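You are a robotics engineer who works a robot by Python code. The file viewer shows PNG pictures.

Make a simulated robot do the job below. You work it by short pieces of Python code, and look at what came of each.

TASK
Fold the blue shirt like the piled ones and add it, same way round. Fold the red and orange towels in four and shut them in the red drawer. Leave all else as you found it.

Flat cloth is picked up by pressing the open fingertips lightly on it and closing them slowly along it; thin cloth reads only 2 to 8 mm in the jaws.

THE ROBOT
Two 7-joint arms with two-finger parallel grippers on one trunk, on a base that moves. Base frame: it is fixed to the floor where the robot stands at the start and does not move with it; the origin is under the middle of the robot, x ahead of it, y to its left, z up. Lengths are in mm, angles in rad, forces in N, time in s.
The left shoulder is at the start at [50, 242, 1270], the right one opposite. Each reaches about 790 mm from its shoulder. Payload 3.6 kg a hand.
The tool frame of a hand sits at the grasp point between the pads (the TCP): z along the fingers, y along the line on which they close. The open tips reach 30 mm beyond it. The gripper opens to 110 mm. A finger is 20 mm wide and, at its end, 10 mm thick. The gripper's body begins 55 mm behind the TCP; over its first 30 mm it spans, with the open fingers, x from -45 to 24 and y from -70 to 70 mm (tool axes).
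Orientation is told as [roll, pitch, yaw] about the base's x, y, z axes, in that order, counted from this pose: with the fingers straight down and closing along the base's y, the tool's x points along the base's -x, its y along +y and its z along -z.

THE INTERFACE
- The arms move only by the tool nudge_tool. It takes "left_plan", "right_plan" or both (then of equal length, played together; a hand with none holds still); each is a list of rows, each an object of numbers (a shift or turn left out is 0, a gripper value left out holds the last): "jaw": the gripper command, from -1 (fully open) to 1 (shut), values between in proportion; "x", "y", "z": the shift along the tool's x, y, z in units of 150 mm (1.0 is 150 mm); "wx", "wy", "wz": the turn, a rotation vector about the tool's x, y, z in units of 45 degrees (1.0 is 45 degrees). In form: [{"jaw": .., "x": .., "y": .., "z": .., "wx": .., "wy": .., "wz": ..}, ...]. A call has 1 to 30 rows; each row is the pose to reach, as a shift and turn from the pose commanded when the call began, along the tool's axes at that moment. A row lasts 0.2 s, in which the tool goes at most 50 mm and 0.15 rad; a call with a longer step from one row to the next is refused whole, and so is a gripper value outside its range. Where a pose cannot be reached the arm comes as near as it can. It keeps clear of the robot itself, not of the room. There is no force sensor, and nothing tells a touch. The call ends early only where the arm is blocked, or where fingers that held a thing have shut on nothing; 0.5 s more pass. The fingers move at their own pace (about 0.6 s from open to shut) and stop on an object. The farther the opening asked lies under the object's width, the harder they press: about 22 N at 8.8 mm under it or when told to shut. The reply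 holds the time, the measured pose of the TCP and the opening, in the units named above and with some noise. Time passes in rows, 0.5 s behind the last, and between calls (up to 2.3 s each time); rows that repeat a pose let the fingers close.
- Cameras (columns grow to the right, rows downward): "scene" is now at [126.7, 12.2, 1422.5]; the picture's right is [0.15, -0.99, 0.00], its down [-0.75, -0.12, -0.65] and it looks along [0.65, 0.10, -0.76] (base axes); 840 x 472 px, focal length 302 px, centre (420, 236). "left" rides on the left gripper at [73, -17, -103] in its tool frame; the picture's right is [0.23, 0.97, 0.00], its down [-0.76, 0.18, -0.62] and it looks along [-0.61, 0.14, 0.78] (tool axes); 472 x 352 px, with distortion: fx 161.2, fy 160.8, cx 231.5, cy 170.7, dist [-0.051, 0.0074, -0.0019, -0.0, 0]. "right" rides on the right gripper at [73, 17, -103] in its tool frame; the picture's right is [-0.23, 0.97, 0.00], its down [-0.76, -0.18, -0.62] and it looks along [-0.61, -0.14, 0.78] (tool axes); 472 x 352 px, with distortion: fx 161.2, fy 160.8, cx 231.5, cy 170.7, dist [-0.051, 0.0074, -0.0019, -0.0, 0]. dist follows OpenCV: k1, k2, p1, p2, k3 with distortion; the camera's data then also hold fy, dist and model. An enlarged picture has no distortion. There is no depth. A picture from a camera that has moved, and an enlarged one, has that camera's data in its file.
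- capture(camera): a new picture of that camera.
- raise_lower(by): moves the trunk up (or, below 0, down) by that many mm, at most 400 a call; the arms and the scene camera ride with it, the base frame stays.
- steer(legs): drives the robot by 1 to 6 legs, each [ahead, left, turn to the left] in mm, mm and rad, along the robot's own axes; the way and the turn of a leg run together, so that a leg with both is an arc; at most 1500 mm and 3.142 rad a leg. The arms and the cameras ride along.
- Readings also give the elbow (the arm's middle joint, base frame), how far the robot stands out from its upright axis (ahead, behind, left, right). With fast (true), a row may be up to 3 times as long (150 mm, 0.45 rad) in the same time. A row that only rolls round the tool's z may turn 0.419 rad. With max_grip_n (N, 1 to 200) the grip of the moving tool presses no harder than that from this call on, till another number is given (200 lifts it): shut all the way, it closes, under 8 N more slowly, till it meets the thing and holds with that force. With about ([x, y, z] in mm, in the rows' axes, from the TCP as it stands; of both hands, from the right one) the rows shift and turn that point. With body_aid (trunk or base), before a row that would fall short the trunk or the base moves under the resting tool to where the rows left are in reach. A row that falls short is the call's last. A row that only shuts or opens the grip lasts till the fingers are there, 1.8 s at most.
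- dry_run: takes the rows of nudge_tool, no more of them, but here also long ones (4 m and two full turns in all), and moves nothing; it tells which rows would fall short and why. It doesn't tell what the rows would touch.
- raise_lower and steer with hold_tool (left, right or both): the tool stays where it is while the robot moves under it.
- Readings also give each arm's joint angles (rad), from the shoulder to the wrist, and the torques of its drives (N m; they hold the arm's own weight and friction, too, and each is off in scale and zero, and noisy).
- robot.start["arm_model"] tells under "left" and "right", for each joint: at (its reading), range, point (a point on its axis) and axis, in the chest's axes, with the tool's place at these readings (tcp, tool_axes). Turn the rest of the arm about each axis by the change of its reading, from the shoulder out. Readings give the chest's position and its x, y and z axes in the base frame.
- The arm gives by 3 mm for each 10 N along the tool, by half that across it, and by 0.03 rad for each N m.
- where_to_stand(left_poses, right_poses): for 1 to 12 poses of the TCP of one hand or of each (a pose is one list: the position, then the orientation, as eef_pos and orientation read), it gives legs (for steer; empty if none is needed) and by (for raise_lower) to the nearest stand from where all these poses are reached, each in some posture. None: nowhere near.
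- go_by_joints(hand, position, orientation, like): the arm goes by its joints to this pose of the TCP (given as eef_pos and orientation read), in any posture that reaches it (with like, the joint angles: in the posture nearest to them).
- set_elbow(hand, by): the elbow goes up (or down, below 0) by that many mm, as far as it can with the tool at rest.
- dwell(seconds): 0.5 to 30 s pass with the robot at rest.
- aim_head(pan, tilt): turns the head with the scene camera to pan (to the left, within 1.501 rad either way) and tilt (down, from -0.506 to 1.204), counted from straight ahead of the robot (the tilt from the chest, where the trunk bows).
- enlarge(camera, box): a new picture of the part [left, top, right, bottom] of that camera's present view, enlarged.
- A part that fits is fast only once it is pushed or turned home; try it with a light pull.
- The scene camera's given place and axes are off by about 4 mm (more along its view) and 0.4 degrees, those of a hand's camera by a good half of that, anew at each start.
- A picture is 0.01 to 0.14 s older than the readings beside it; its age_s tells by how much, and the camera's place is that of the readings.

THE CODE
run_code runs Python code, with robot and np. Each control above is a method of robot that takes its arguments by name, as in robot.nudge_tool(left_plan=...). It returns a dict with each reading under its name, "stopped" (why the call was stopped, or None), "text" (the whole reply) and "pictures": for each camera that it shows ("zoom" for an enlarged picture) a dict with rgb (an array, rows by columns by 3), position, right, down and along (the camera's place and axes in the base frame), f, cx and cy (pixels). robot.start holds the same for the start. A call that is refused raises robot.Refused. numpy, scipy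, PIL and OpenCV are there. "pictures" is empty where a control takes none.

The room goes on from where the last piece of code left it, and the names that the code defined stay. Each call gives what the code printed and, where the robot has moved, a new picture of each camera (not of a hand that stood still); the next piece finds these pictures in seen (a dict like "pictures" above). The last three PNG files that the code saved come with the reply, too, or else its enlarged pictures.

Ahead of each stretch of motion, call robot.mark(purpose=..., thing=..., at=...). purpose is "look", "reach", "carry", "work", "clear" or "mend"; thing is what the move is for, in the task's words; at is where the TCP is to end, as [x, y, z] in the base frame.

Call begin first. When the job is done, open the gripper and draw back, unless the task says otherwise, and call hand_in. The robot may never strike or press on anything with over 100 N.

Request:
begin()

```text
The code runs in /workdir/runs/start0.
t: 0.0
left_eef_pos: [466.6, 330.5, 933.2]
left_orientation: [0.0, -0.005, -0.002]
left_gripper_width: 110.0
left_joint angles: [-1.1, 2.501, 0.405, 1.656, 2.159, -0.771, 0.834]
left_joint torques: [13.67, 3.41, 3.59, -2.34, -0.18, -0.29, -0.09]
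left_elbow: [297.9, 419.0, 1343.1]
right_eef_pos: [463.5, -96.1, 907.2]
right_orientation: [0.0, 0.002, 0.004]
right_gripper_width: 110.0
right_joint angles: [1.504, 0.38, -1.923, 1.543, -2.096, 1.374, -2.32]
right_joint torques: [19.27, 0.15, 4.66, -0.47, 0.31, 0.14, -0.09]
right_elbow: [345.0, -332.1, 1216.0]
trunk travel left (down, up): [-385.0, 378.0]
robot x, y, heading: [1.0, 5.8, -0.002]
stands out: [520.0, 280.0, 500.0, 410.0]
chest position: [30.3, 0.3, 1271.4]
chest axes: [[0.9966, 0.0, -0.0828], [0.0, 1.0, -0.0001], [0.0828, 0.0001, 0.9966]]
head pan, tilt: [0.155, 0.857]
at 0 s; pictures: scene, right, left
```

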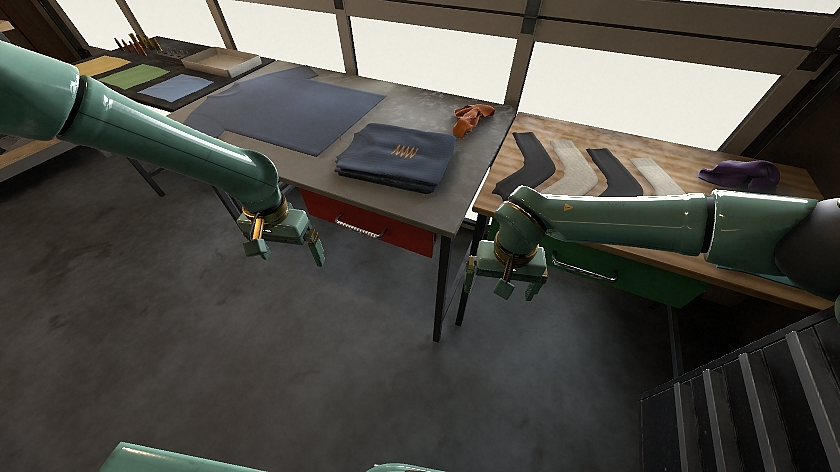

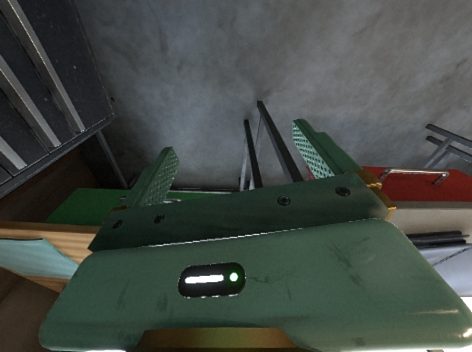

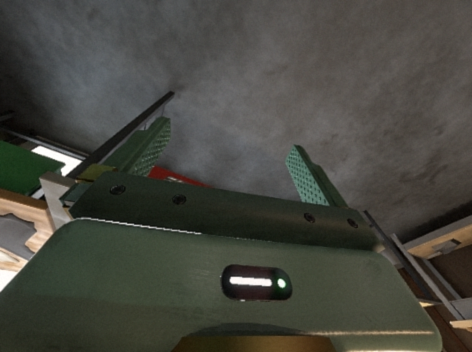

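```python
import numpy as np, cv2
from PIL import Image
print(robot.start.keys())
for k,v in robot.start.items():
    if k not in('pictures','text'): print(k,v)
print({k:v for k,v in robot.start['pictures']['scene'].items() if k!='rgb'})
a=robot.enlarge(camera='scene',box=[160,40,400,175])
b=robot.enlarge(camera='scene',box=[310,90,510,202])
c=robot.enlarge(camera='scene',box=[40,10,300,156])
print(a['text'])
print({k:v for k,v in a['pictures']['zoom'].items() if k!='rgb'})
```

```text
dict_keys(['stopped', 'text', 't', 'left_eef_pos', 'left_orientation', 'left_gripper_width', 'left_joint angles', 'left_joint torques', 'left_elbow', 'right_eef_pos', 'right_orientation', 'right_gripper_width', 'right_joint angles', 'right_joint torques', 'right_elbow', 'trunk travel left (down, up)', 'robot x, y, heading', 'stands out', 'chest position', 'chest axes', 'head pan, tilt', 'pictures', 'arm_model'])
stopped None
t 0.0
left_eef_pos [466.6, 330.5, 933.2]
left_orientation [0.0, -0.005, -0.002]
left_gripper_width 110.0
left_joint angles [-1.1, 2.501, 0.405, 1.656, 2.159, -0.771, 0.834]
left_joint torques [13.67, 3.41, 3.59, -2.34, -0.18, -0.29, -0.09]
left_elbow [297.9, 419.0, 1343.1]
right_eef_pos [463.5, -96.1, 907.2]
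right_orientation [0.0, 0.002, 0.004]
right_gripper_width 110.0
right_joint angles [1.504, 0.38, -1.923, 1.543, -2.096, 1.374, -2.32]
right_joint torques [19.27, 0.15, 4.66, -0.47, 0.31, 0.14, -0.09]
right_elbow [345.0, -332.1, 1216.0]
trunk travel left (down, up) [-385.0, 378.0]
robot x, y, heading [1.0, 5.8, -0.002]
stands out [520.0, 280.0, 500.0, 410.0]
chest position [30.3, 0.3, 1271.4]
chest axes [[0.9966, 0.0, -0.0828], [0.0, 1.0, -0.0001], [0.0828, 0.0001, 0.9966]]
head pan, tilt [0.155, 0.857]
arm_model {'left': {'at': [-1.09973, 2.50106, 0.40457, 1.65562, 2.1588, -0.77213, 0.83374], 'range': [[-1.15192, 2.96706], [-0.40143, 2.56563], [-2.56563, 2.56563], [0.03491, 2.51327], [-2.86234, 2.86234], [-2.86234, 2.86234], [-3.00197, 3.00197]], 'point': [[19.3, 173.6, 0.2], [19.3, 241.6, 0.2], [86.2, 297.5, 34.3], [260.4, 418.9, 93.1], [334.8, 401.8, 33.7], [445.3, 330.3, -111.3], [450.2, 330.3, -166.1]], 'axis': [[0.0, -1.0, -0.0001], [0.4543, 0.0001, -0.8909], [-0.7142, -0.5976, -0.3643], [-0.3106, 0.7371, -0.6002], [-0.5644, 0.365, 0.7404], [-0.6841, -0.5812, 0.4406], [-0.089, -0.0008, 0.996]], 'slides': [False, False, False, False, False, False, False], 'tcp': [462.2, 330.5, -300.5], 'tool_axes': [[-0.996, 0.0018, -0.089], [0.0017, 1.0, 0.0009], [0.089, 0.0008, -0.996]]}, 'right': {'at': [1.50517, 0.38118, -1.9237, 1.54322, -2.09666, 1.37357, -2.32024], 'range': [[-1.15192, 2.96706], [-0.40143, 2.56563], [-2.56563, 2.56563], [0.03491, 2.51327], [-2.86234, 2.86234], [-2.86234, 2.86234], [-3.00197, 3.00197]], 'point': [[19.3, -173.8, 0.2], [19.3, -241.8, 0.2], [106.0, -276.7, -5.5], [317.8, -332.5, -29.4], [376.9, -264.8, -64.9], [445.7, -96.3, -137.1], [450.2, -96.2, -191.9]], 'axis': [[0.0, -1.0, -0.0001], [-0.0651, 0.0001, -0.9979], [0.9262, -0.3721, -0.0604], [0.1894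, 0.3207, 0.928], [0.3514, 0.8604, -0.3691], [-0.5932, 0.5876, -0.5503], [0.0819, 0.0005, -0.9966]], 'slides': [False, False, False, False, False, False, False], 'tcp': [461.3, -96.2, -326.5], 'tool_axes': [[-0.9966, -0.0041, -0.0819], [-0.0042, 1.0, 0.0002], [0.0819, 0.0005, -0.9966]]}}
{'position': array([ 126.7,   12.2, 1422.5]), 'right': array([ 0.154 , -0.9881,  0.    ]), 'down': array([-0.7471, -0.1165, -0.6544]), 'along': array([ 0.6466,  0.1008, -0.7562]), 'f': 302.5, 'cx': 420.0, 'cy': 236.0, 'age_s': 0.019}
3.50 times; it has an f, cx and cy of its own
{'position': array([ 126.7,   12.2, 1422.5]), 'right': array([ 0.154 , -0.9881,  0.    ]), 'down': array([-0.7471, -0.1165, -0.6544]), 'along': array([ 0.6466,  0.1008, -0.7562]), 'f': 1057.5, 'cx': 909.5, 'cy': 685.3, 'age_s': 0.019}
at 0 s; pictures: 002_zoom.png, 003_zoom.png, 004_zoom.png
```

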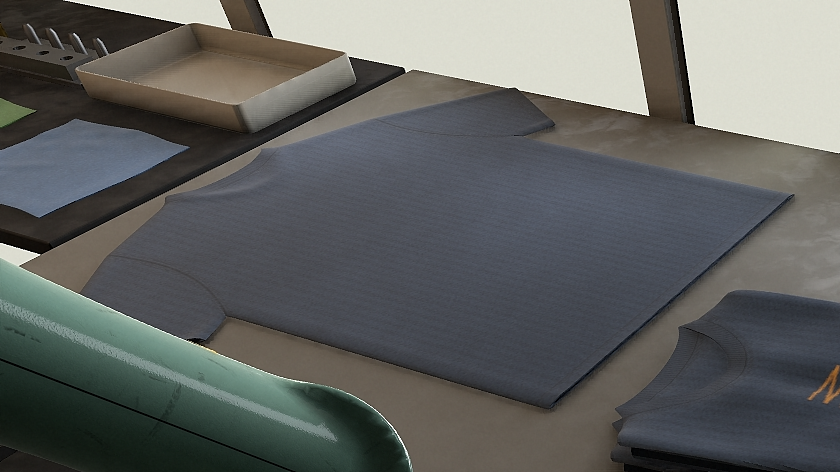

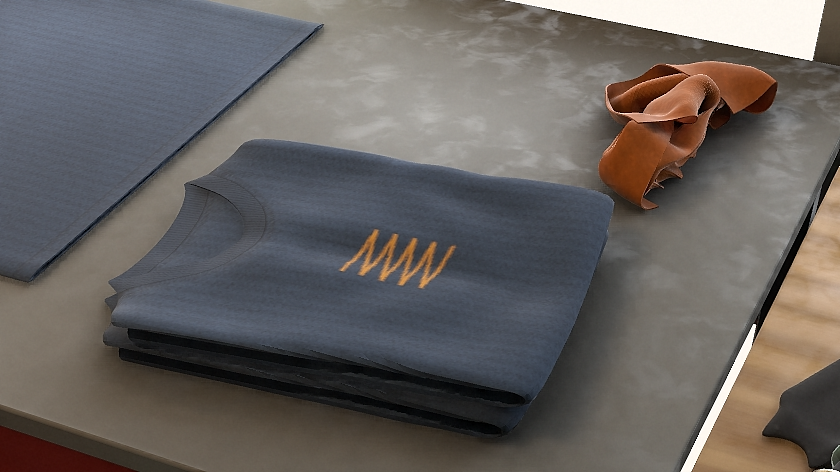

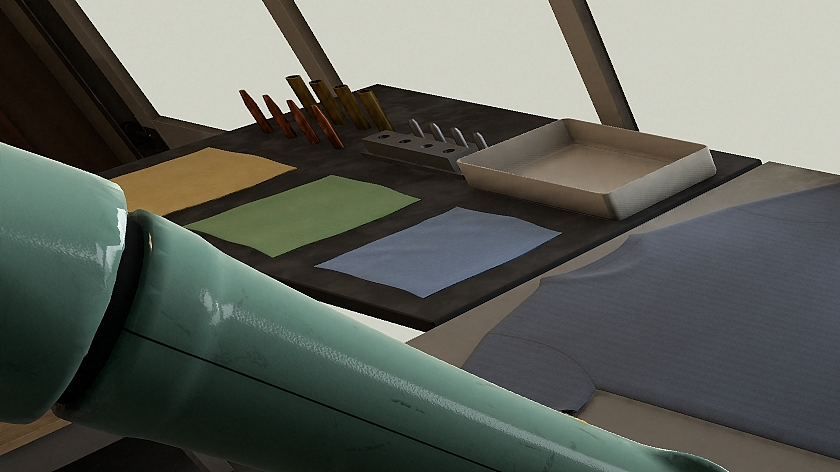

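```python
a=robot.enlarge(camera='scene',box=[480,110,840,312])
b=robot.enlarge(camera='scene',box=[270,160,490,284])
c=robot.enlarge(camera='scene',box=[0,0,300,200])
```

```text
at 0 s; pictures: 005_zoom.png, 006_zoom.png, 007_zoom.png
```

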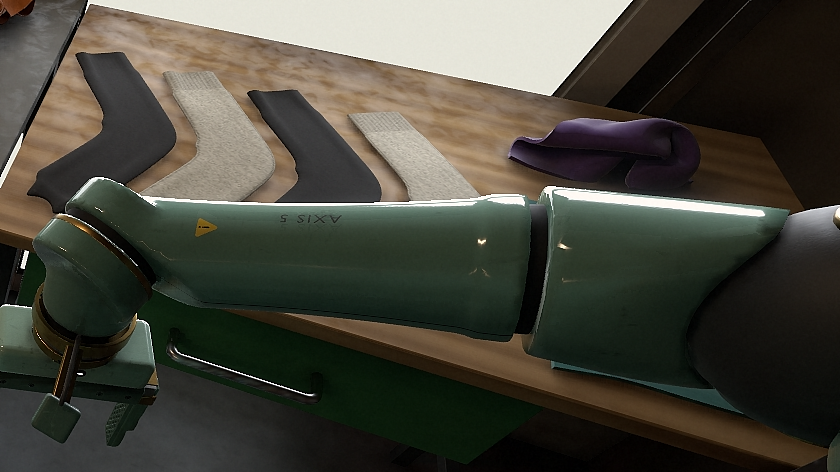

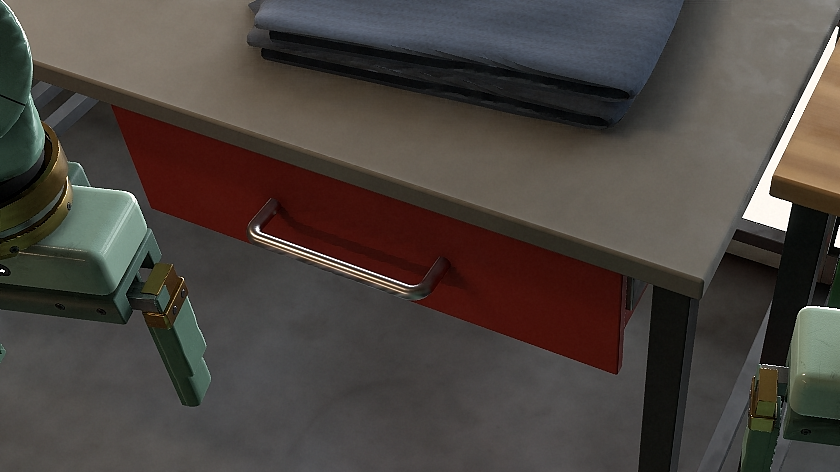

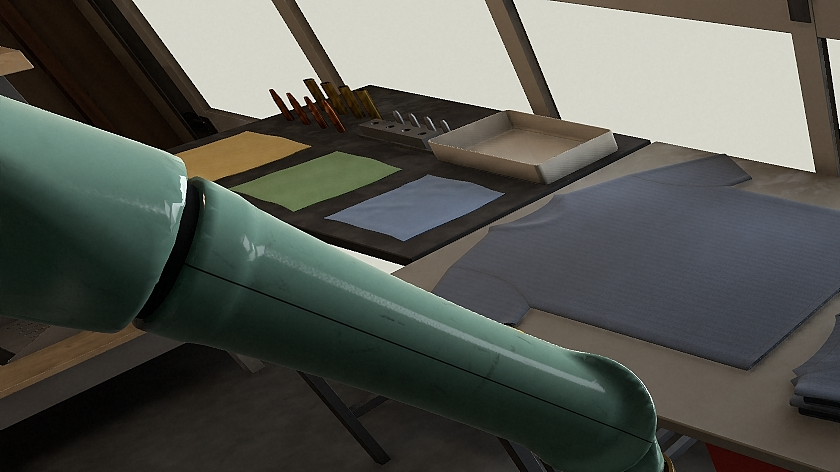

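```python
S0=robot.start['pictures']['scene']
a=robot.enlarge(camera='scene',box=[430,90,520,140])
robot.mark(purpose='look',thing='red and orange towels',at=[466,330,933])
r=robot.aim_head(pan=1.0,tilt=0.55)
print(r['text'])
p1=robot.capture(camera='scene')['pictures']['scene']
Image.fromarray(p1['rgb']).save('h1.png')
```

```text
t: 1.6
left_eef_pos: [466.6, 330.5, 933.2]
left_orientation: [0.0, -0.005, -0.002]
left_gripper_width: 110.0
left_joint angles: [-1.1, 2.501, 0.405, 1.656, 2.159, -0.771, 0.834]
left_joint torques: [13.59, 2.88, 3.35, -2.04, -0.17, -0.25, -0.07]
left_elbow: [297.9, 419.0, 1343.1]
right_eef_pos: [463.5, -96.1, 907.2]
right_orientation: [0.0, 0.002, 0.004]
right_gripper_width: 110.0
right_joint angles: [1.504, 0.38, -1.923, 1.543, -2.096, 1.374, -2.32]
right_joint torques: [19.08, 0.47, 4.43, 0.0, 0.27, 0.15, -0.11]
right_elbow: [345.0, -332.1, 1216.0]
trunk travel left (down, up): [-385.0, 378.0]
robot x, y, heading: [1.0, 5.8, -0.002]
stands out: [520.0, 280.0, 500.0, 410.0]
chest position: [30.3, 0.3, 1271.4]
chest axes: [[0.9966, 0.0, -0.0827], [0.0, 1.0, -0.0001], [0.0827, 0.0001, 0.9966]]
head pan, tilt: [1.0, 0.548]
at 2 s; pictures: scene, h1.png
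```

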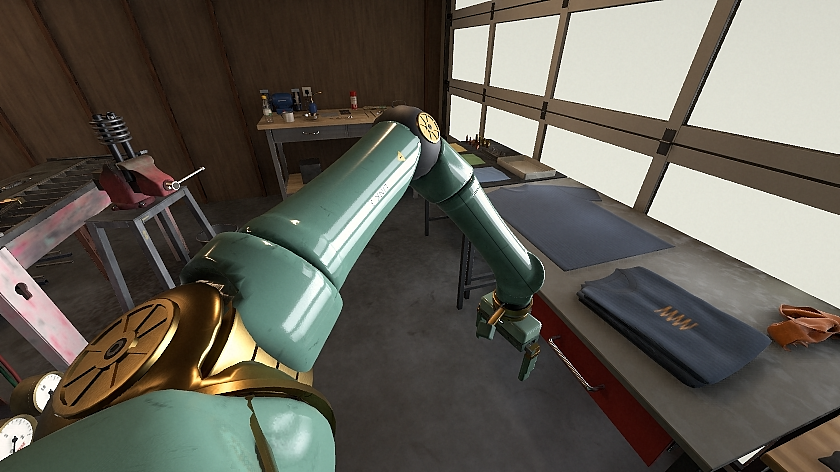

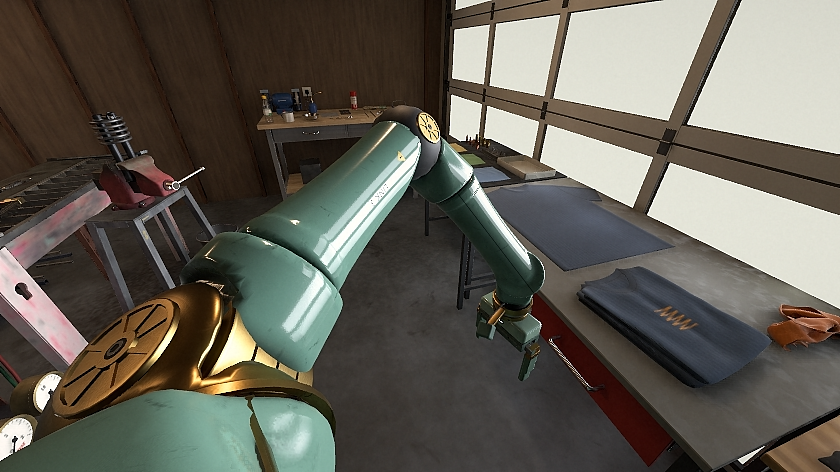

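```python
Image.fromarray(a['pictures']['zoom']['rgb']).save('z0.png')
S1=p1
z=robot.enlarge(camera='scene',box=[240,70,420,171])
Image.fromarray(z['pictures']['zoom']['rgb']).save('z1.png')
r=robot.aim_head(pan=-0.8,tilt=0.7)
S2=robot.capture(camera='scene')['pictures']['scene']
```

```text
at 4 s; pictures: scene, z0.png, z1.png
```

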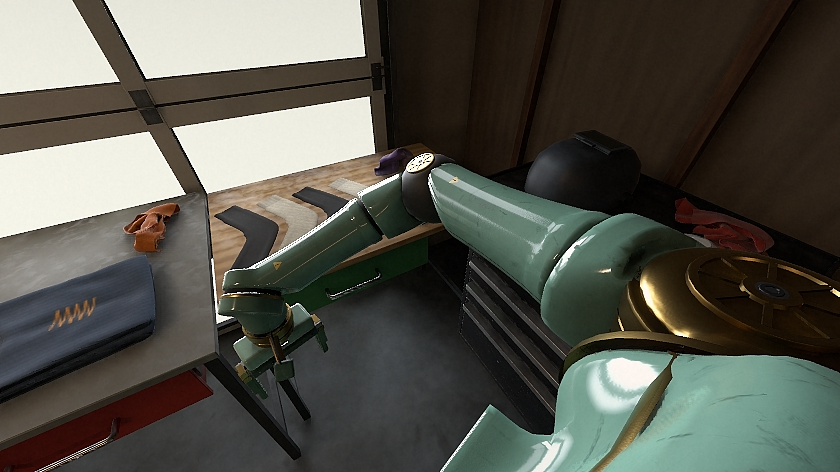

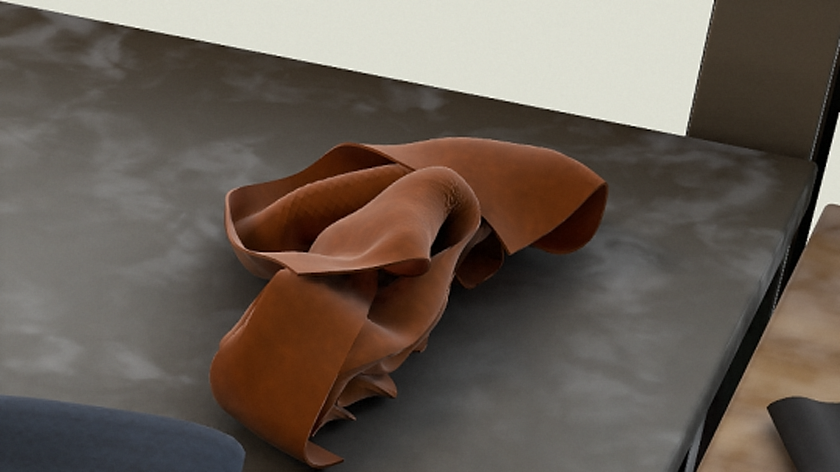

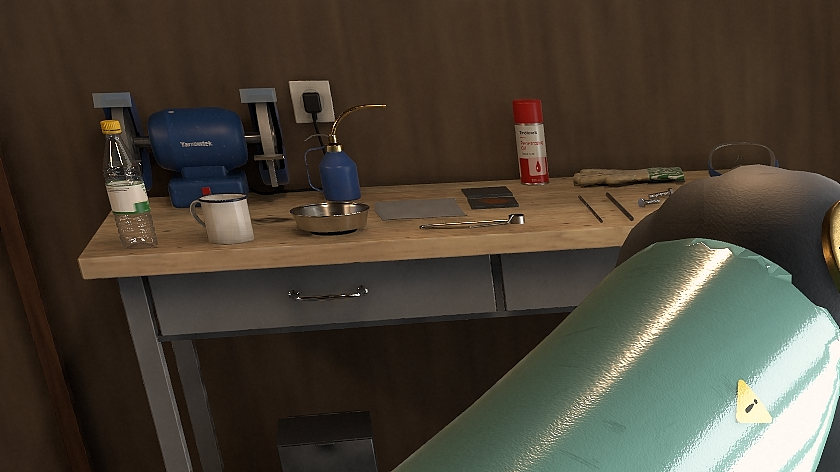

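```python
z=robot.enlarge(camera='scene',box=[640,170,810,266])
Image.fromarray(z['pictures']['zoom']['rgb']).save('z0.png')
r=robot.aim_head(pan=-1.5,tilt=0.6)
S3=robot.capture(camera='scene')['pictures']['scene']
```

```text
at 5 s; pictures: scene, z0.png
```

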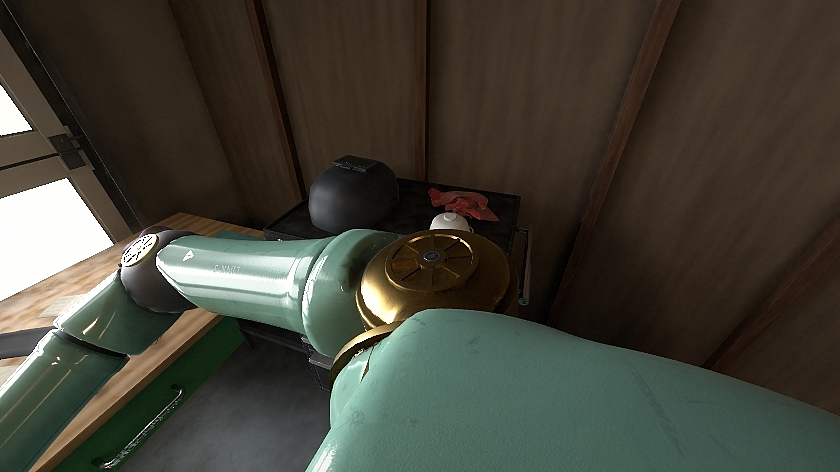

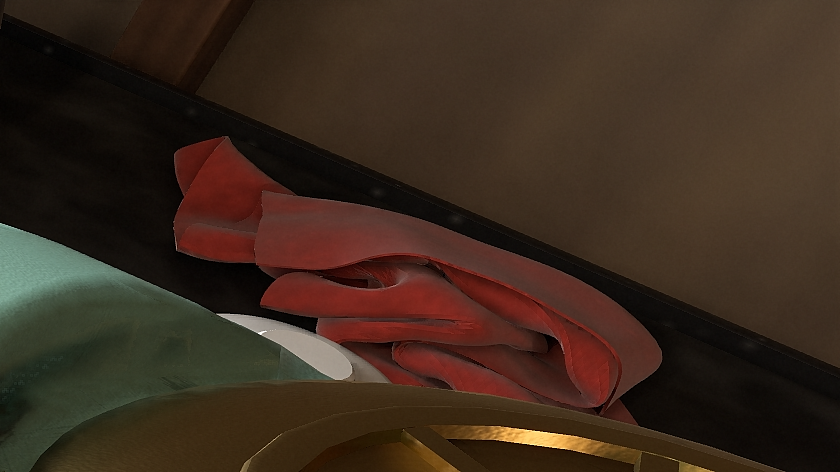

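```python
z=robot.enlarge(camera='scene',box=[400,165,540,244])
z2=robot.enlarge(camera='scene',box=[0,180,300,400])
for S in (S0,S1,S2,S3): print({k:v for k,v in S.items() if k!='rgb'})
```

```text
{'position': array([ 126.7,   12.2, 1422.5]), 'right': array([ 0.154 , -0.9881,  0.    ]), 'down': array([-0.7471, -0.1165, -0.6544]), 'along': array([ 0.6466,  0.1008, -0.7562]), 'f': 302.5, 'cx': 420.0, 'cy': 236.0, 'age_s': 0.019}
{'position': array([  98.1,   76.6, 1448.9]), 'right': array([ 8.413e-01, -5.406e-01, -4.000e-04]), 'down': array([-0.2824, -0.4389, -0.853 ]), 'along': array([ 0.461 ,  0.7177, -0.5219]), 'f': 302.5, 'cx': 420.0, 'cy': 236.0, 'age_s': 0.017}
{'position': array([ 109. ,  -61.4, 1435.5]), 'right': array([-7.157e-01, -6.984e-01,  4.000e-04]), 'down': array([-0.45  ,  0.4606, -0.7651]), 'along': array([ 0.5341, -0.5477, -0.6439]), 'f': 302.5, 'cx': 420.0, 'cy': 236.0, 'age_s': 0.024}
{'position': array([  55.4,  -89.1, 1444.3]), 'right': array([-9.974e-01, -7.150e-02,  5.000e-04]), 'down': array([-0.0408,  0.5628, -0.8256]), 'along': array([ 0.0587, -0.8235, -0.5642]), 'f': 302.5, 'cx': 420.0, 'cy': 236.0, 'age_s': 0.032}
at 5 s; pictures: 020_zoom.png, 021_zoom.png
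```

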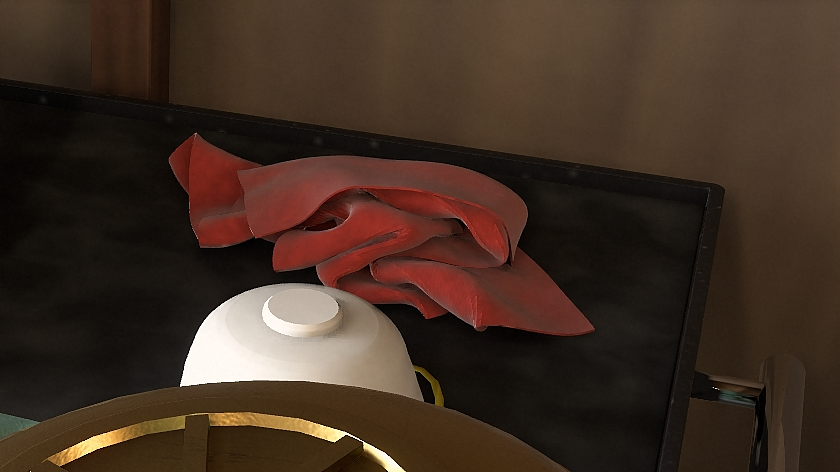

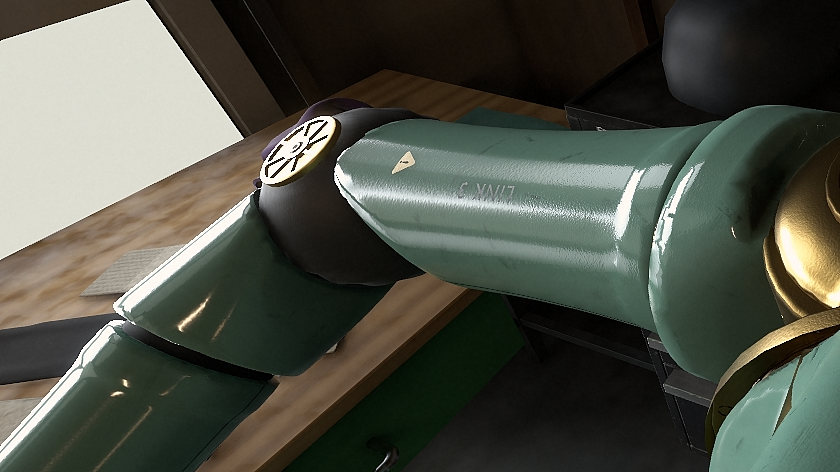

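```python
def ray(P,u,v):
    if 'dist' in P and P.get('dist') is not None:
        K=np.array([[P['f'],0,P['cx']],[0,P.get('fy',P['f']),P['cy']],[0,0,1.]])
        x,y=cv2.undistortPoints(np.array([[[u,v]]],float),K,np.array(P['dist'],float))[0,0]
    else:
        x=(u-P['cx'])/P['f']; y=(v-P['cy'])/P['f']
    d=np.array(P['along'])+x*np.array(P['right'])+y*np.array(P['down'])
    return np.array(P['position'],float), d/np.linalg.norm(d)
def onz(P,u,v,z):
    o,d=ray(P,u,v); return o+d*(z-o[2])/d[2]
def tri(*obs):
    A=np.zeros((3,3));b=np.zeros(3);R=[]
    for P,u,v in obs:
        o,d=ray(P,u,v);M=np.eye(3)-np.outer(d,d);A+=M;b+=M@o;R.append((o,M))
    x=np.linalg.solve(A,b)
    return x.round(1),[round(float(np.linalg.norm(M@(x-o))),1) for o,M in R]
def proj(P,X):
    X=np.atleast_2d(np.array(X,float))-np.array(P['position'])
    c=np.stack([X@np.array(P['right']),X@np.array(P['down']),X@np.array(P['along'])],1)
    x=c[:,0]/c[:,2];y=c[:,1]/c[:,2]
    if 'dist' in P and P.get('dist') is not None:
        k1,k2,p1,p2,k3=P['dist'];r2=x*x+y*y;f=1+k1*r2+k2*r2**2+k3*r2**3
        x,y=x*f+2*p1*x*y+p2*(r2+2*x*x),y*f+p1*(r2+2*y*y)+2*p2*x*y
        return np.stack([x*P['f']+P['cx'],y*P.get('fy',P['f'])+P['cy']],1)
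    return np.stack([x*P['f']+P['cx'],y*P['f']+P['cy']],1)
def crop(P,box,s,name):
    im=Image.fromarray(P['rgb']).crop(box); im=im.resize((im.width*s,im.height*s),Image.BICUBIC); im.save(name)
print({k:v for k,v in robot.start['pictures']['right'].items() if k!='rgb'})
crop(S0,(320,100,530,260),5,'c0.png');crop(S2,(0,180,250,400),4,'c2.png');crop(S1,(540,230,840,472),3,'c1.png')
```

```text
{'position': array([ 390.9,  -78.7, 1010.5]), 'right': array([2.229e-01, 9.749e-01, 3.000e-04]), 'down': array([ 0.7633, -0.1746,  0.622 ]), 'along': array([ 0.6064, -0.1384, -0.783 ]), 'f': 161.2, 'cx': 231.5, 'cy': 170.7, 'fy': 160.8, 'dist': array([-0.051 ,  0.0074, -0.0019, -0.    ,  0.    ]), 'model': 'radial', 'age_s': 0.02}
at 5 s; pictures: c0.png, c2.png, c1.png
```

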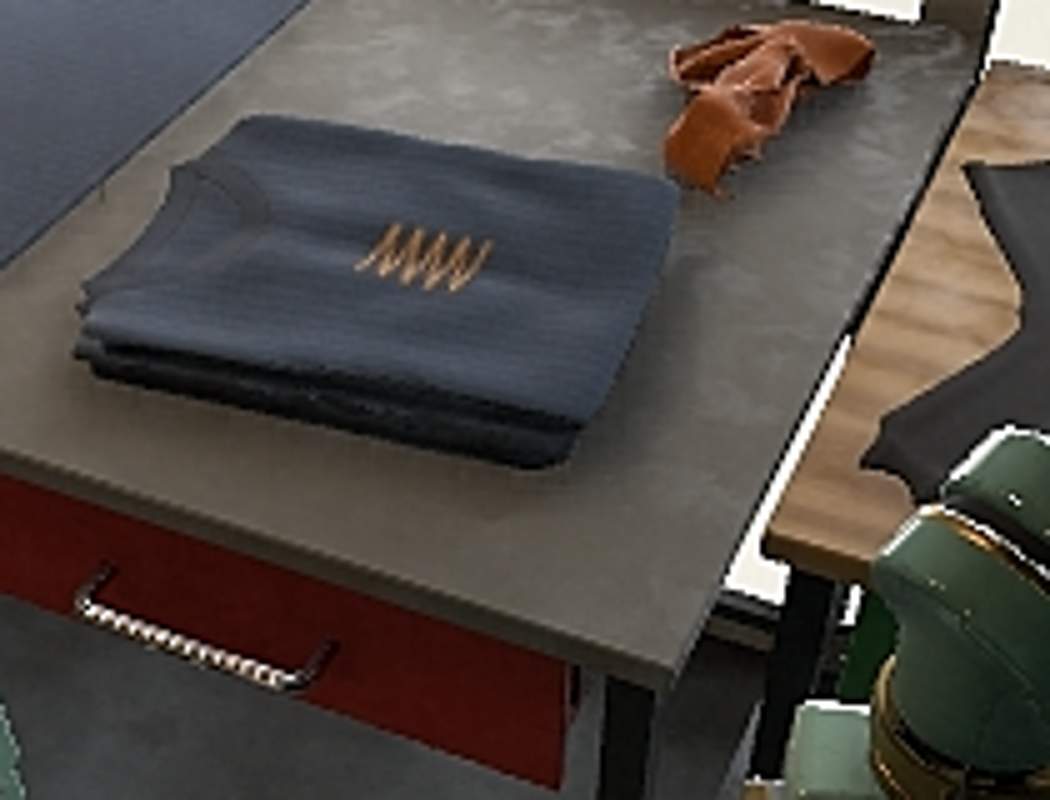

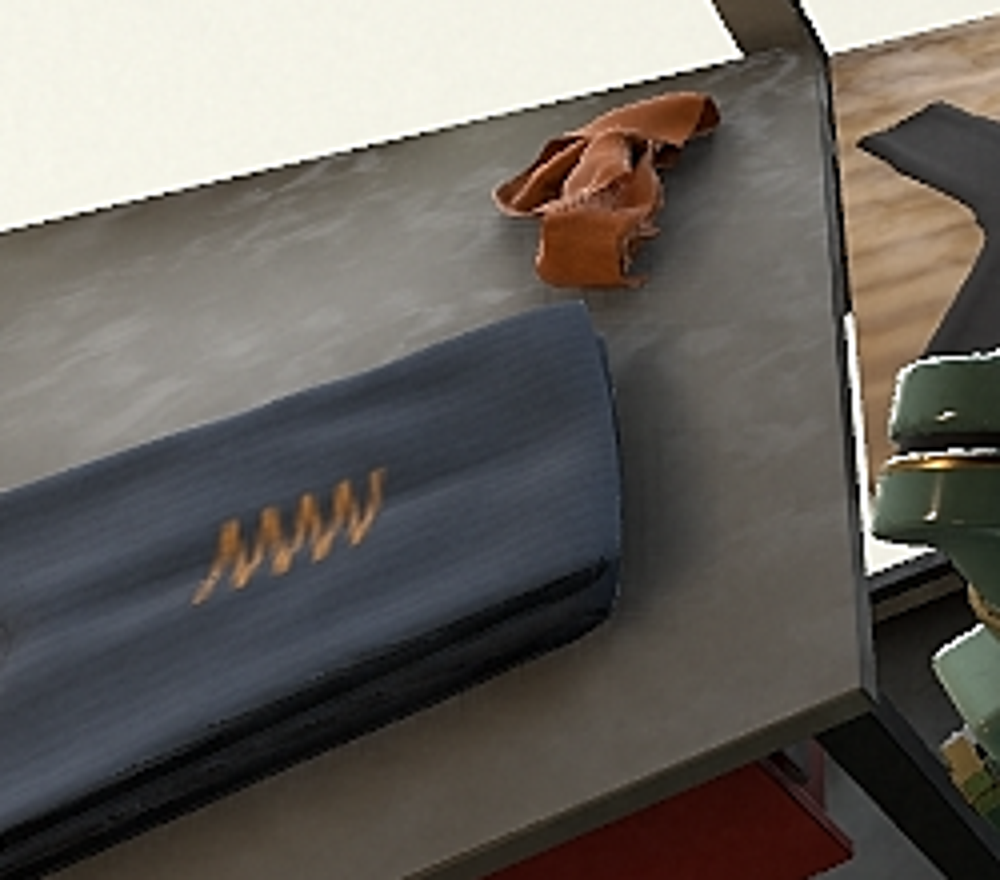

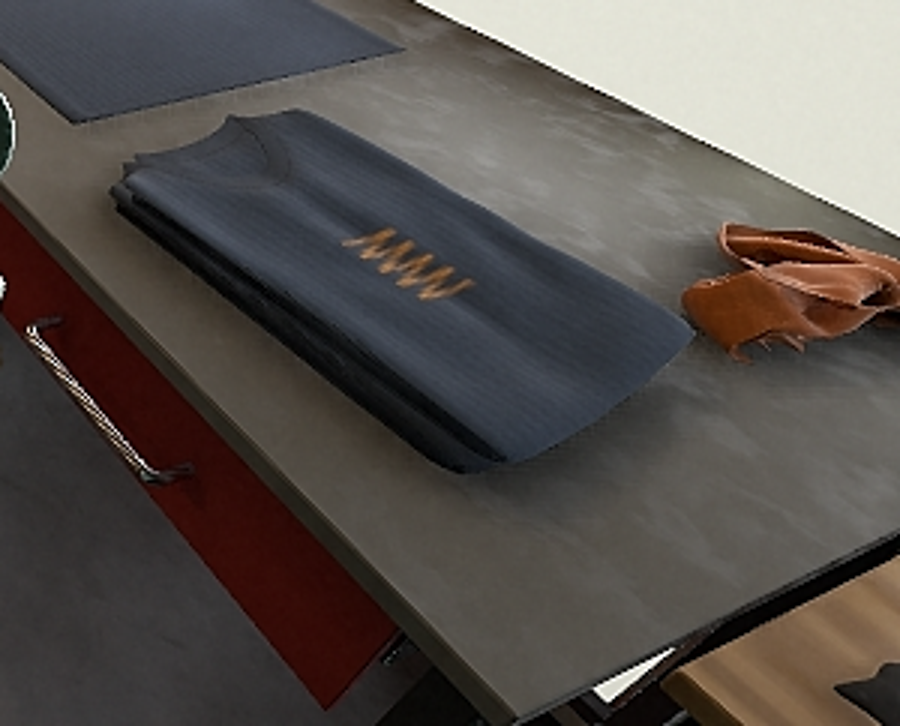

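```python
f0=lambda x,y:(S0,320+x/5-.5,100+y/5-.5)
f2=lambda x,y:(S2,x/4-.5,180+y/4-.5)
f1=lambda x,y:(S1,540+x/3-.5,230+y/3-.5)
print('corner',tri(f0(671,669),f2(862,686),f1(516,718)))
print('drawer corner',tri(f0(560,792),f2(852,856),f1(326,710)))
print('logo',tri(f0(357,269),f2(194,603),f1(345,245)))
print('logo',tri(f0(492,239),f2(383,469),f1(471,283)))
print('hem',tri((S0,160+552/3.5,40+407/3.5),f1(77,123)))
print('leg foot',onz(S0,437,342,0),onz(S2,297,459,0))
for z in (740,760,780,800):
  print(z,[onz(S0,*p,z).round() for p in [(454,234),(516,107),(277,60),(166,116),(318,156),(387,96)]])
print('red',tri((S2,640+226/4.94,170+137/4.94),(S3,400+195/6,165+133/6)))
print('red',tri((S2,640+262/4.94,170+192/4.94),(S3,400+238/6,165+170/6)))
print('red',tri((S2,640+260/4.94,170+305/4.94),(S3,400+273/6,165+270/6)))
```

```text
corner (array([649.7,   3.9, 836.3]), [1.9, 2.3, 2.8])
drawer corner (array([672.3,  61.4, 689.3]), [0.9, 2.2, 2.4])
logo (array([904.7, 223.3, 883.5]), [1.7, 0.8, 2.0])
logo (array([975.3, 150.3, 864.8]), [3.5, 1.1, 3.5])
hem (array([927. , 483.1, 832.2]), [0.0, 0.0])
leg foot [694.62705395  18.61925785   0.        ] [695.25074255  28.70118485   0.        ]
740 [array([734.,   4., 740.]), array([1577., -221.,  740.]), array([1960., 1168.,  740.]), array([1245., 1355.,  740.]), array([1054.,  556.,  740.]), array([1595.,  407.,  740.])]
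760 [array([716.,   4., 760.]), array([1535., -214.,  760.]), array([1906., 1134.,  760.]), array([1212., 1315.,  760.]), array([1027.,  540.,  760.]), array([1552.,  396.,  760.])]
780 [array([698.,   4., 780.]), array([1492., -207.,  780.]), array([1852., 1100.,  780.]), array([1179., 1276.,  780.]), array([1000.,  524.,  780.]), array([1509.,  384.,  780.])]
800 [array([680.,   4., 800.]), array([1450., -201.,  800.]), array([1799., 1066.,  800.]), array([1147., 1236.,  800.]), array([972., 508., 800.]), array([1466.,  373.,  800.])]
red (array([   79.6, -1018.8,  1006.9]), [0.6, 0.6])
red (array([  54.7, -993.1,  997.3]), [1.0, 1.0])
red (array([  34.9, -903.3,  986.1]), [0.7, 0.7])
at 5 s; pictures: none, as the robot has not moved
```

```python
from PIL import ImageDraw
def topview(P,z,x0,x1,y0,y1,name=None,s=1.0,org=(0,0),th=0.0,grid=100):
    # picture: up = +x', left=+y' in frame (org,th)
    W=int((y1-y0)*s);H=int((x1-x0)*s)
    jj,ii=np.meshgrid(np.arange(W),np.arange(H))
    xs=x1-ii/s;ys=y1-jj/s
    c,sn=np.cos(th),np.sin(th)
    X=np.stack([org[0]+c*xs-sn*ys,org[1]+sn*xs+c*ys,np.full(xs.shape,z)],-1).reshape(-1,3)
    uv=proj(P,X).astype(np.float32)
    bad=((X-np.array(P['position']))@np.array(P['along']))<=1
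    uv[bad]=-10
    uv=uv.reshape(H,W,2)
    im=cv2.remap(np.ascontiguousarray(P['rgb']),uv[...,0]-.5,uv[...,1]-.5,cv2.INTER_CUBIC)
    im=Image.fromarray(im);d=ImageDraw.Draw(im,'RGBA')
    if grid:
        for x in np.arange(np.ceil(x0/grid)*grid,x1,grid):
            d.line([(0,(x1-x)*s),(W,(x1-x)*s)],fill=(255,255,0,70));d.text((2,(x1-x)*s),str(int(x)),fill=(255,255,0,255))
        for y in np.arange(np.ceil(y0/grid)*grid,y1,grid):
            d.line([((y1-y)*s,0),((y1-y)*s,H)],fill=(255,255,0,70));d.text(((y1-y)*s+2,2),str(int(y)),fill=(255,255,0,255))
    if name: im.save(name)
    return im
topview(S0,832,200,2000,-1200,1900,'t0.png',s=0.45)
topview(S3,980,-600,900,-1400,-200,'t3.png',s=0.6)
```

```text
at 5 s; pictures: t0.png, t3.png
```

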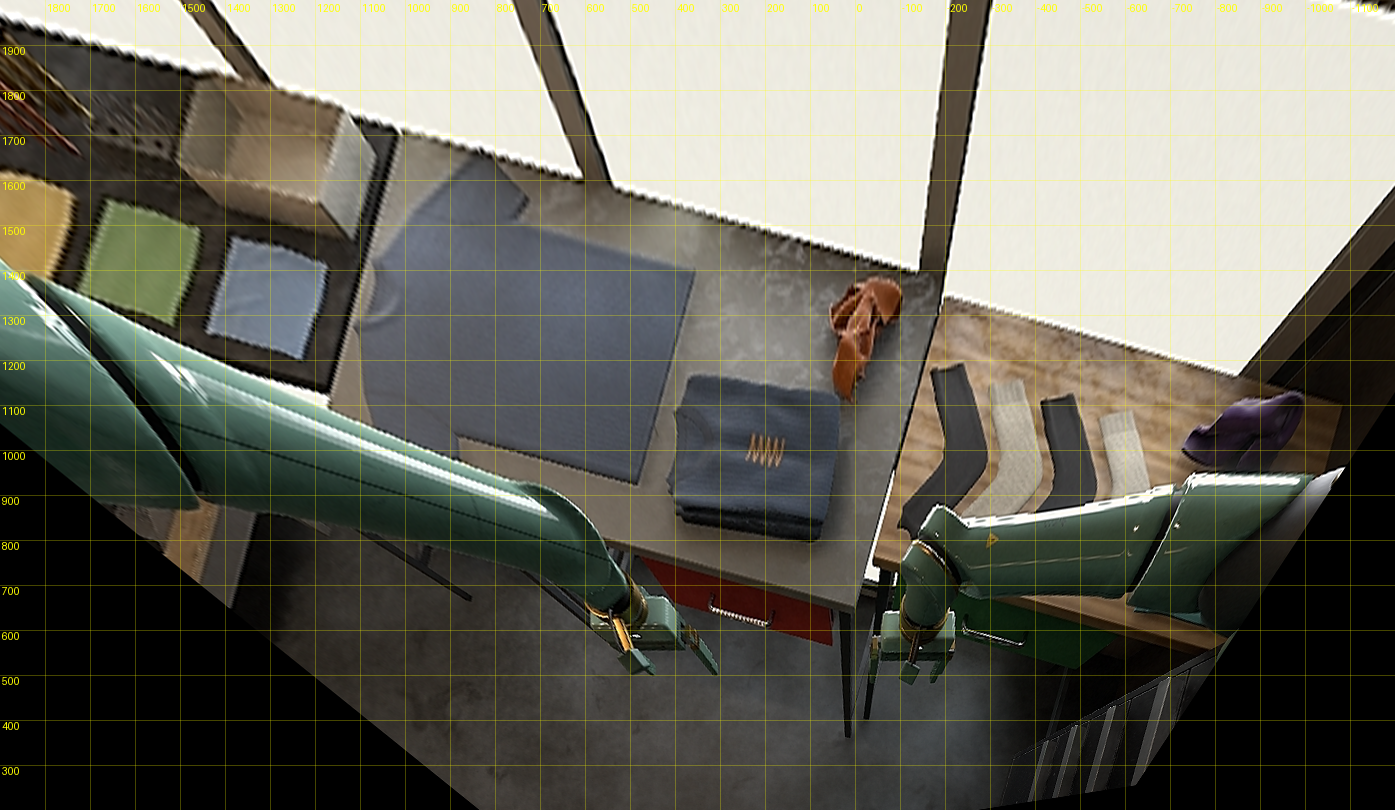

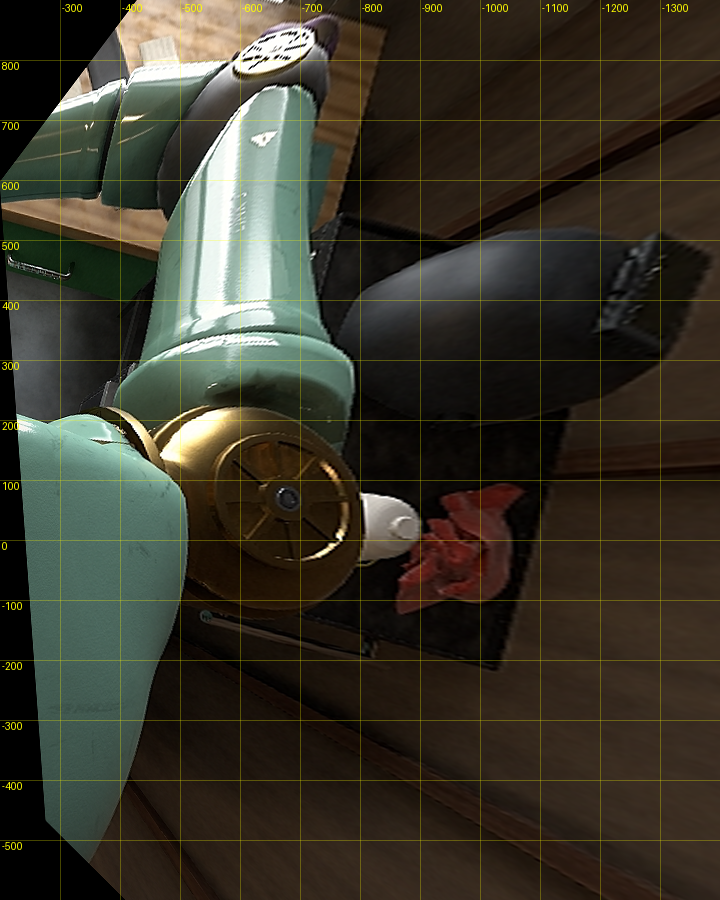

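```python
from scipy.spatial.transform import Rotation as Rot, Slerp
TH=-0.265; O=np.array([652.,4.]); ZT=832.
def T(u,v,z=ZT):
    c,s=np.cos(TH),np.sin(TH); return np.array([O[0]+c*u-s*v,O[1]+s*u+c*v,z])
def Ti(p):
    c,s=np.cos(TH),np.sin(TH); d=np.array(p[:2])-O; return np.array([c*d[0]+s*d[1],-s*d[0]+c*d[1],p[2]])
topview(S0,832,-100,850,-100,1400,'t0.png',s=0.9,org=O,th=TH)
print('robot in table frame',Ti([0,0,0]))
for u in (500,600,650,720):
  for pitch in (0,-0.5):
    L=[list(T(u,1050,850))+[0,pitch,TH],list(T(150,1050,850))+[0,0,TH]]
    R=[list(T(u,600,850))+[0,pitch,TH],list(T(150,600,850))+[0,0,TH]]
    try:
        r=robot.where_to_stand(left_poses=L,right_poses=R); print(u,pitch,r['text'])
    except Exception as e: print(u,e)
print(r)
```

```text
robot in table frame [-628.1926735  -174.62521284    0.        ]
500 0 legs: None
by: None
500 -0.5 legs: [[750.0, 900.0, 0.0], [0.0, 0.0, -0.262]]
by: -100.0
600 0 legs: None
by: None
600 -0.5 legs: None
by: None
650 0 legs: None
by: None
650 -0.5 legs: None
by: None
720 0 legs: None
by: None
720 -0.5 legs: None
by: None
{'stopped': None, 'text': 'legs: None\nby: None', 'legs': None, 'by': None, 'pictures': {}}
at 5 s; pictures: scene, t0.png
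```

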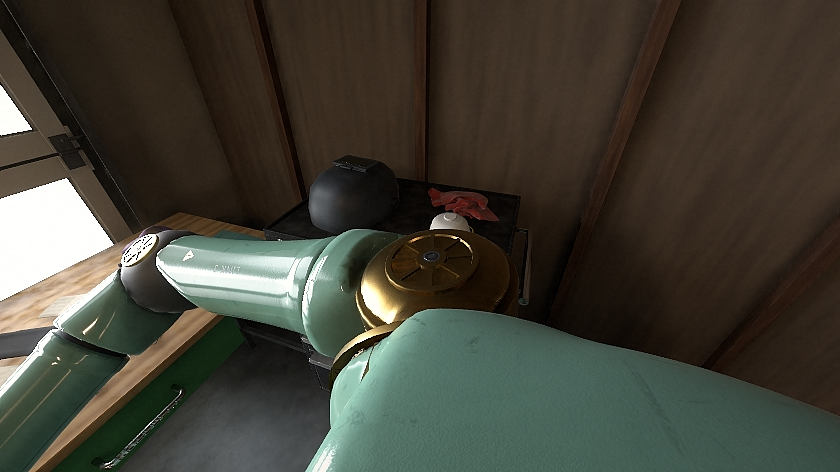

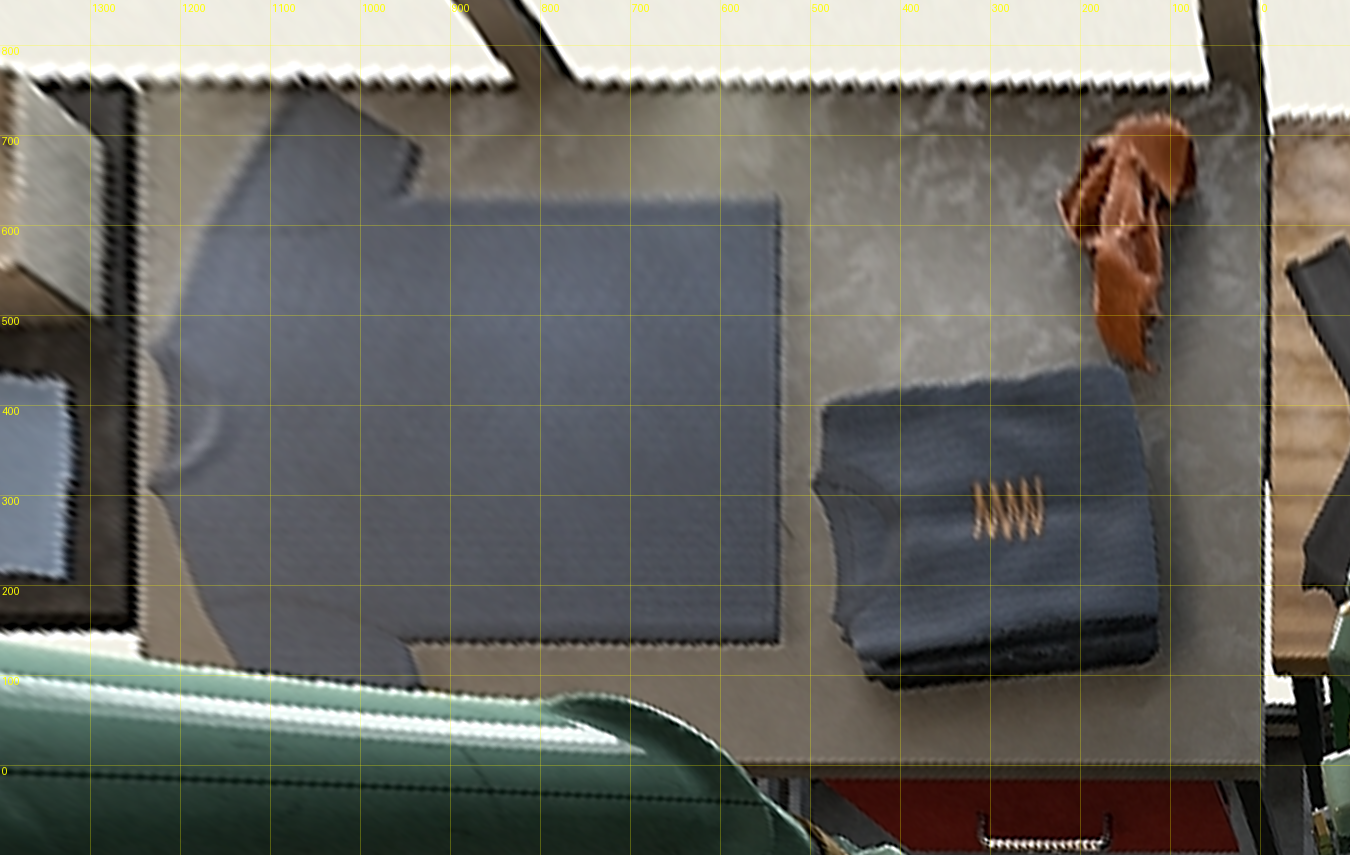

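```python
from scipy.optimize import least_squares
AM=robot.start['arm_model']
R0=np.diag([-1.,1,-1])
def RPY(o): return Rot.from_euler('xyz',o).as_matrix()@R0
def toRPY(R): return Rot.from_matrix(R@R0.T).as_euler('xyz')
def fk(h,q,full=False):
    m=AM[h];R=np.eye(3);t=np.zeros(3);pts=[];axs=[]
    for i in range(7):
        p=np.array(m['point'][i]);a=np.array(m['axis'][i]);a=a/np.linalg.norm(a)
        pts.append(R@p+t);axs.append(R@a)
        d=q[i]-m['at'][i];K=np.array([[0,-a[2],a[1]],[a[2],0,-a[0]],[-a[1],a[0],0]])
        Ri=np.eye(3)+np.sin(d)*K+(1-np.cos(d))*K@K
        t=R@(p-Ri@p)+t;R=R@Ri
    P=R@np.array(m['tcp'])+t;Rt=R@np.array(m['tool_axes']).T
    return (P,Rt,np.array(pts),np.array(axs)) if full else (P,Rt)
def ik(h,P,R,q0,it=60):
    rg=np.array(AM[h]['range']);q=np.clip(np.array(q0,float),rg[:,0]+.03,rg[:,1]-.03)
    for k in range(it):
        p,r,pts,axs=fk(h,q,True)
        e=np.r_[(P-p)/300,Rot.from_matrix(R@r.T).as_rotvec()]
        if np.linalg.norm(e)<2e-3: break
        J=np.vstack([np.cross(axs,p-pts).T/300,axs.T])
        dq=J.T@np.linalg.solve(J@J.T+0.003*np.eye(6),e)
        lim=((q+dq<rg[:,0]+.03)|(q+dq>rg[:,1]-.03))
        if lim.any():
            J[:,lim]=0;dq=J.T@np.linalg.solve(J@J.T+0.003*np.eye(6),e)
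        dq*=min(1,0.4/max(1e-9,np.abs(dq).max()))
        q=np.clip(q+dq,rg[:,0]+.03,rg[:,1]-.03)
    return q,np.linalg.norm(e[:3])*300,np.linalg.norm(e[3:])
for h in('left','right'):
    p,r,pts,axs=fk(h,AM[h]['at'],True);print(h,np.linalg.norm(pts[3]-pts[1]),np.linalg.norm(pts[5]-pts[3]),np.linalg.norm(p-pts[5]))
Cax=np.array(robot.start['chest axes']).T;Cp=np.array(robot.start['chest position'])
for dz in (0,-100,-200):
 for pitch in (0,-0.3,-0.6):
  out=[]
  for y in (-100,0,250,400):
    ok=[x for x in range(100,900,20) if ik('left',Cax.T@(np.array([x,y,862.])-Cp-[0,0,dz]),Cax.T@RPY([0,pitch,0]),AM['left']['at'])[1]<3]
    out.append((y,min(ok) if ok else None,max(ok) if ok else None))
  print(dz,pitch,out)
for u in (400,450,480,520,550):
  for pitch in (0,-0.3,-0.6):
    r=robot.where_to_stand(left_poses=[list(T(u,1010,862))+[0,pitch,TH]],right_poses=[list(T(u-80,550,862))+[0,0,TH]])
    if r['legs'] is not None:
        x,y,a=1.0,5.8,-0.002
        for l in r['legs']:
            x+=np.cos(a)*l[0]-np.sin(a)*l[1];y+=np.sin(a)*l[0]+np.cos(a)*l[1];a+=l[2]
        print(u,pitch,Ti([x,y,0]).round(),round(a-TH,2),r['by'])
    else: print(u,pitch,None)
```

```text
left 313.360670793257 289.51222772104114 189.9533890195171
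right 313.37661048648795 289.39270896136964 190.04139022854994
0 0 [(-100, None, None), (0, None, None), (250, None, None), (400, 160, 340)]
0 -0.3 [(-100, None, None), (0, None, None), (250, None, None), (400, 120, 360)]
0 -0.6 [(-100, None, None), (0, None, None), (250, None, None), (400, 100, 280)]
-100 0 [(-100, None, None), (0, None, None), (250, 320, 460), (400, 260, 520)]
-100 -0.3 [(-100, None, None), (0, None, None), (250, 360, 500), (400, 300, 560)]
-100 -0.6 [(-100, None, None), (0, None, None), (250, 400, 500), (400, 300, 600)]
-200 0 [(-100, None, None), (0, None, None), (250, 340, 520), (400, 280, 580)]
-200 -0.3 [(-100, None, None), (0, None, None), (250, 400, 580), (400, 340, 620)]
-200 -0.6 [(-100, None, None), (0, None, None), (250, 440, 620), (400, 380, 660)]
400 0 [-80. 678.   0.] 0.26 -100.0
400 -0.3 [-113.  514.    0.] 0.0 -100.0
400 -0.6 [-133.  586.    0.] 0.26 -100.0
450 0 [-80. 678.   0.] 0.0 -100.0
450 -0.3 [-80. 678.   0.] 0.26 -100.0
450 -0.6 [-80. 678.   0.] 0.26 -100.0
480 0 [-80. 678.   0.] 0.0 -100.0
480 -0.3 [-80. 678.   0.] 0.0 -100.0
480 -0.6 [-80. 678.   0.] 0.26 -100.0
520 0 [-80. 678.   0.] 0.0 -100.0
520 -0.3 [-80. 678.   0.] 0.0 -100.0
520 -0.6 [-80. 678.   0.] 0.0 -100.0
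550 0 [-66. 915.   0.] 0.0 -100.0
550 -0.3 [-80. 678.   0.] 0.0 -100.0
550 -0.6 [-80. 678.   0.] 0.0 -100.0
at 5 s; pictures: scene
```

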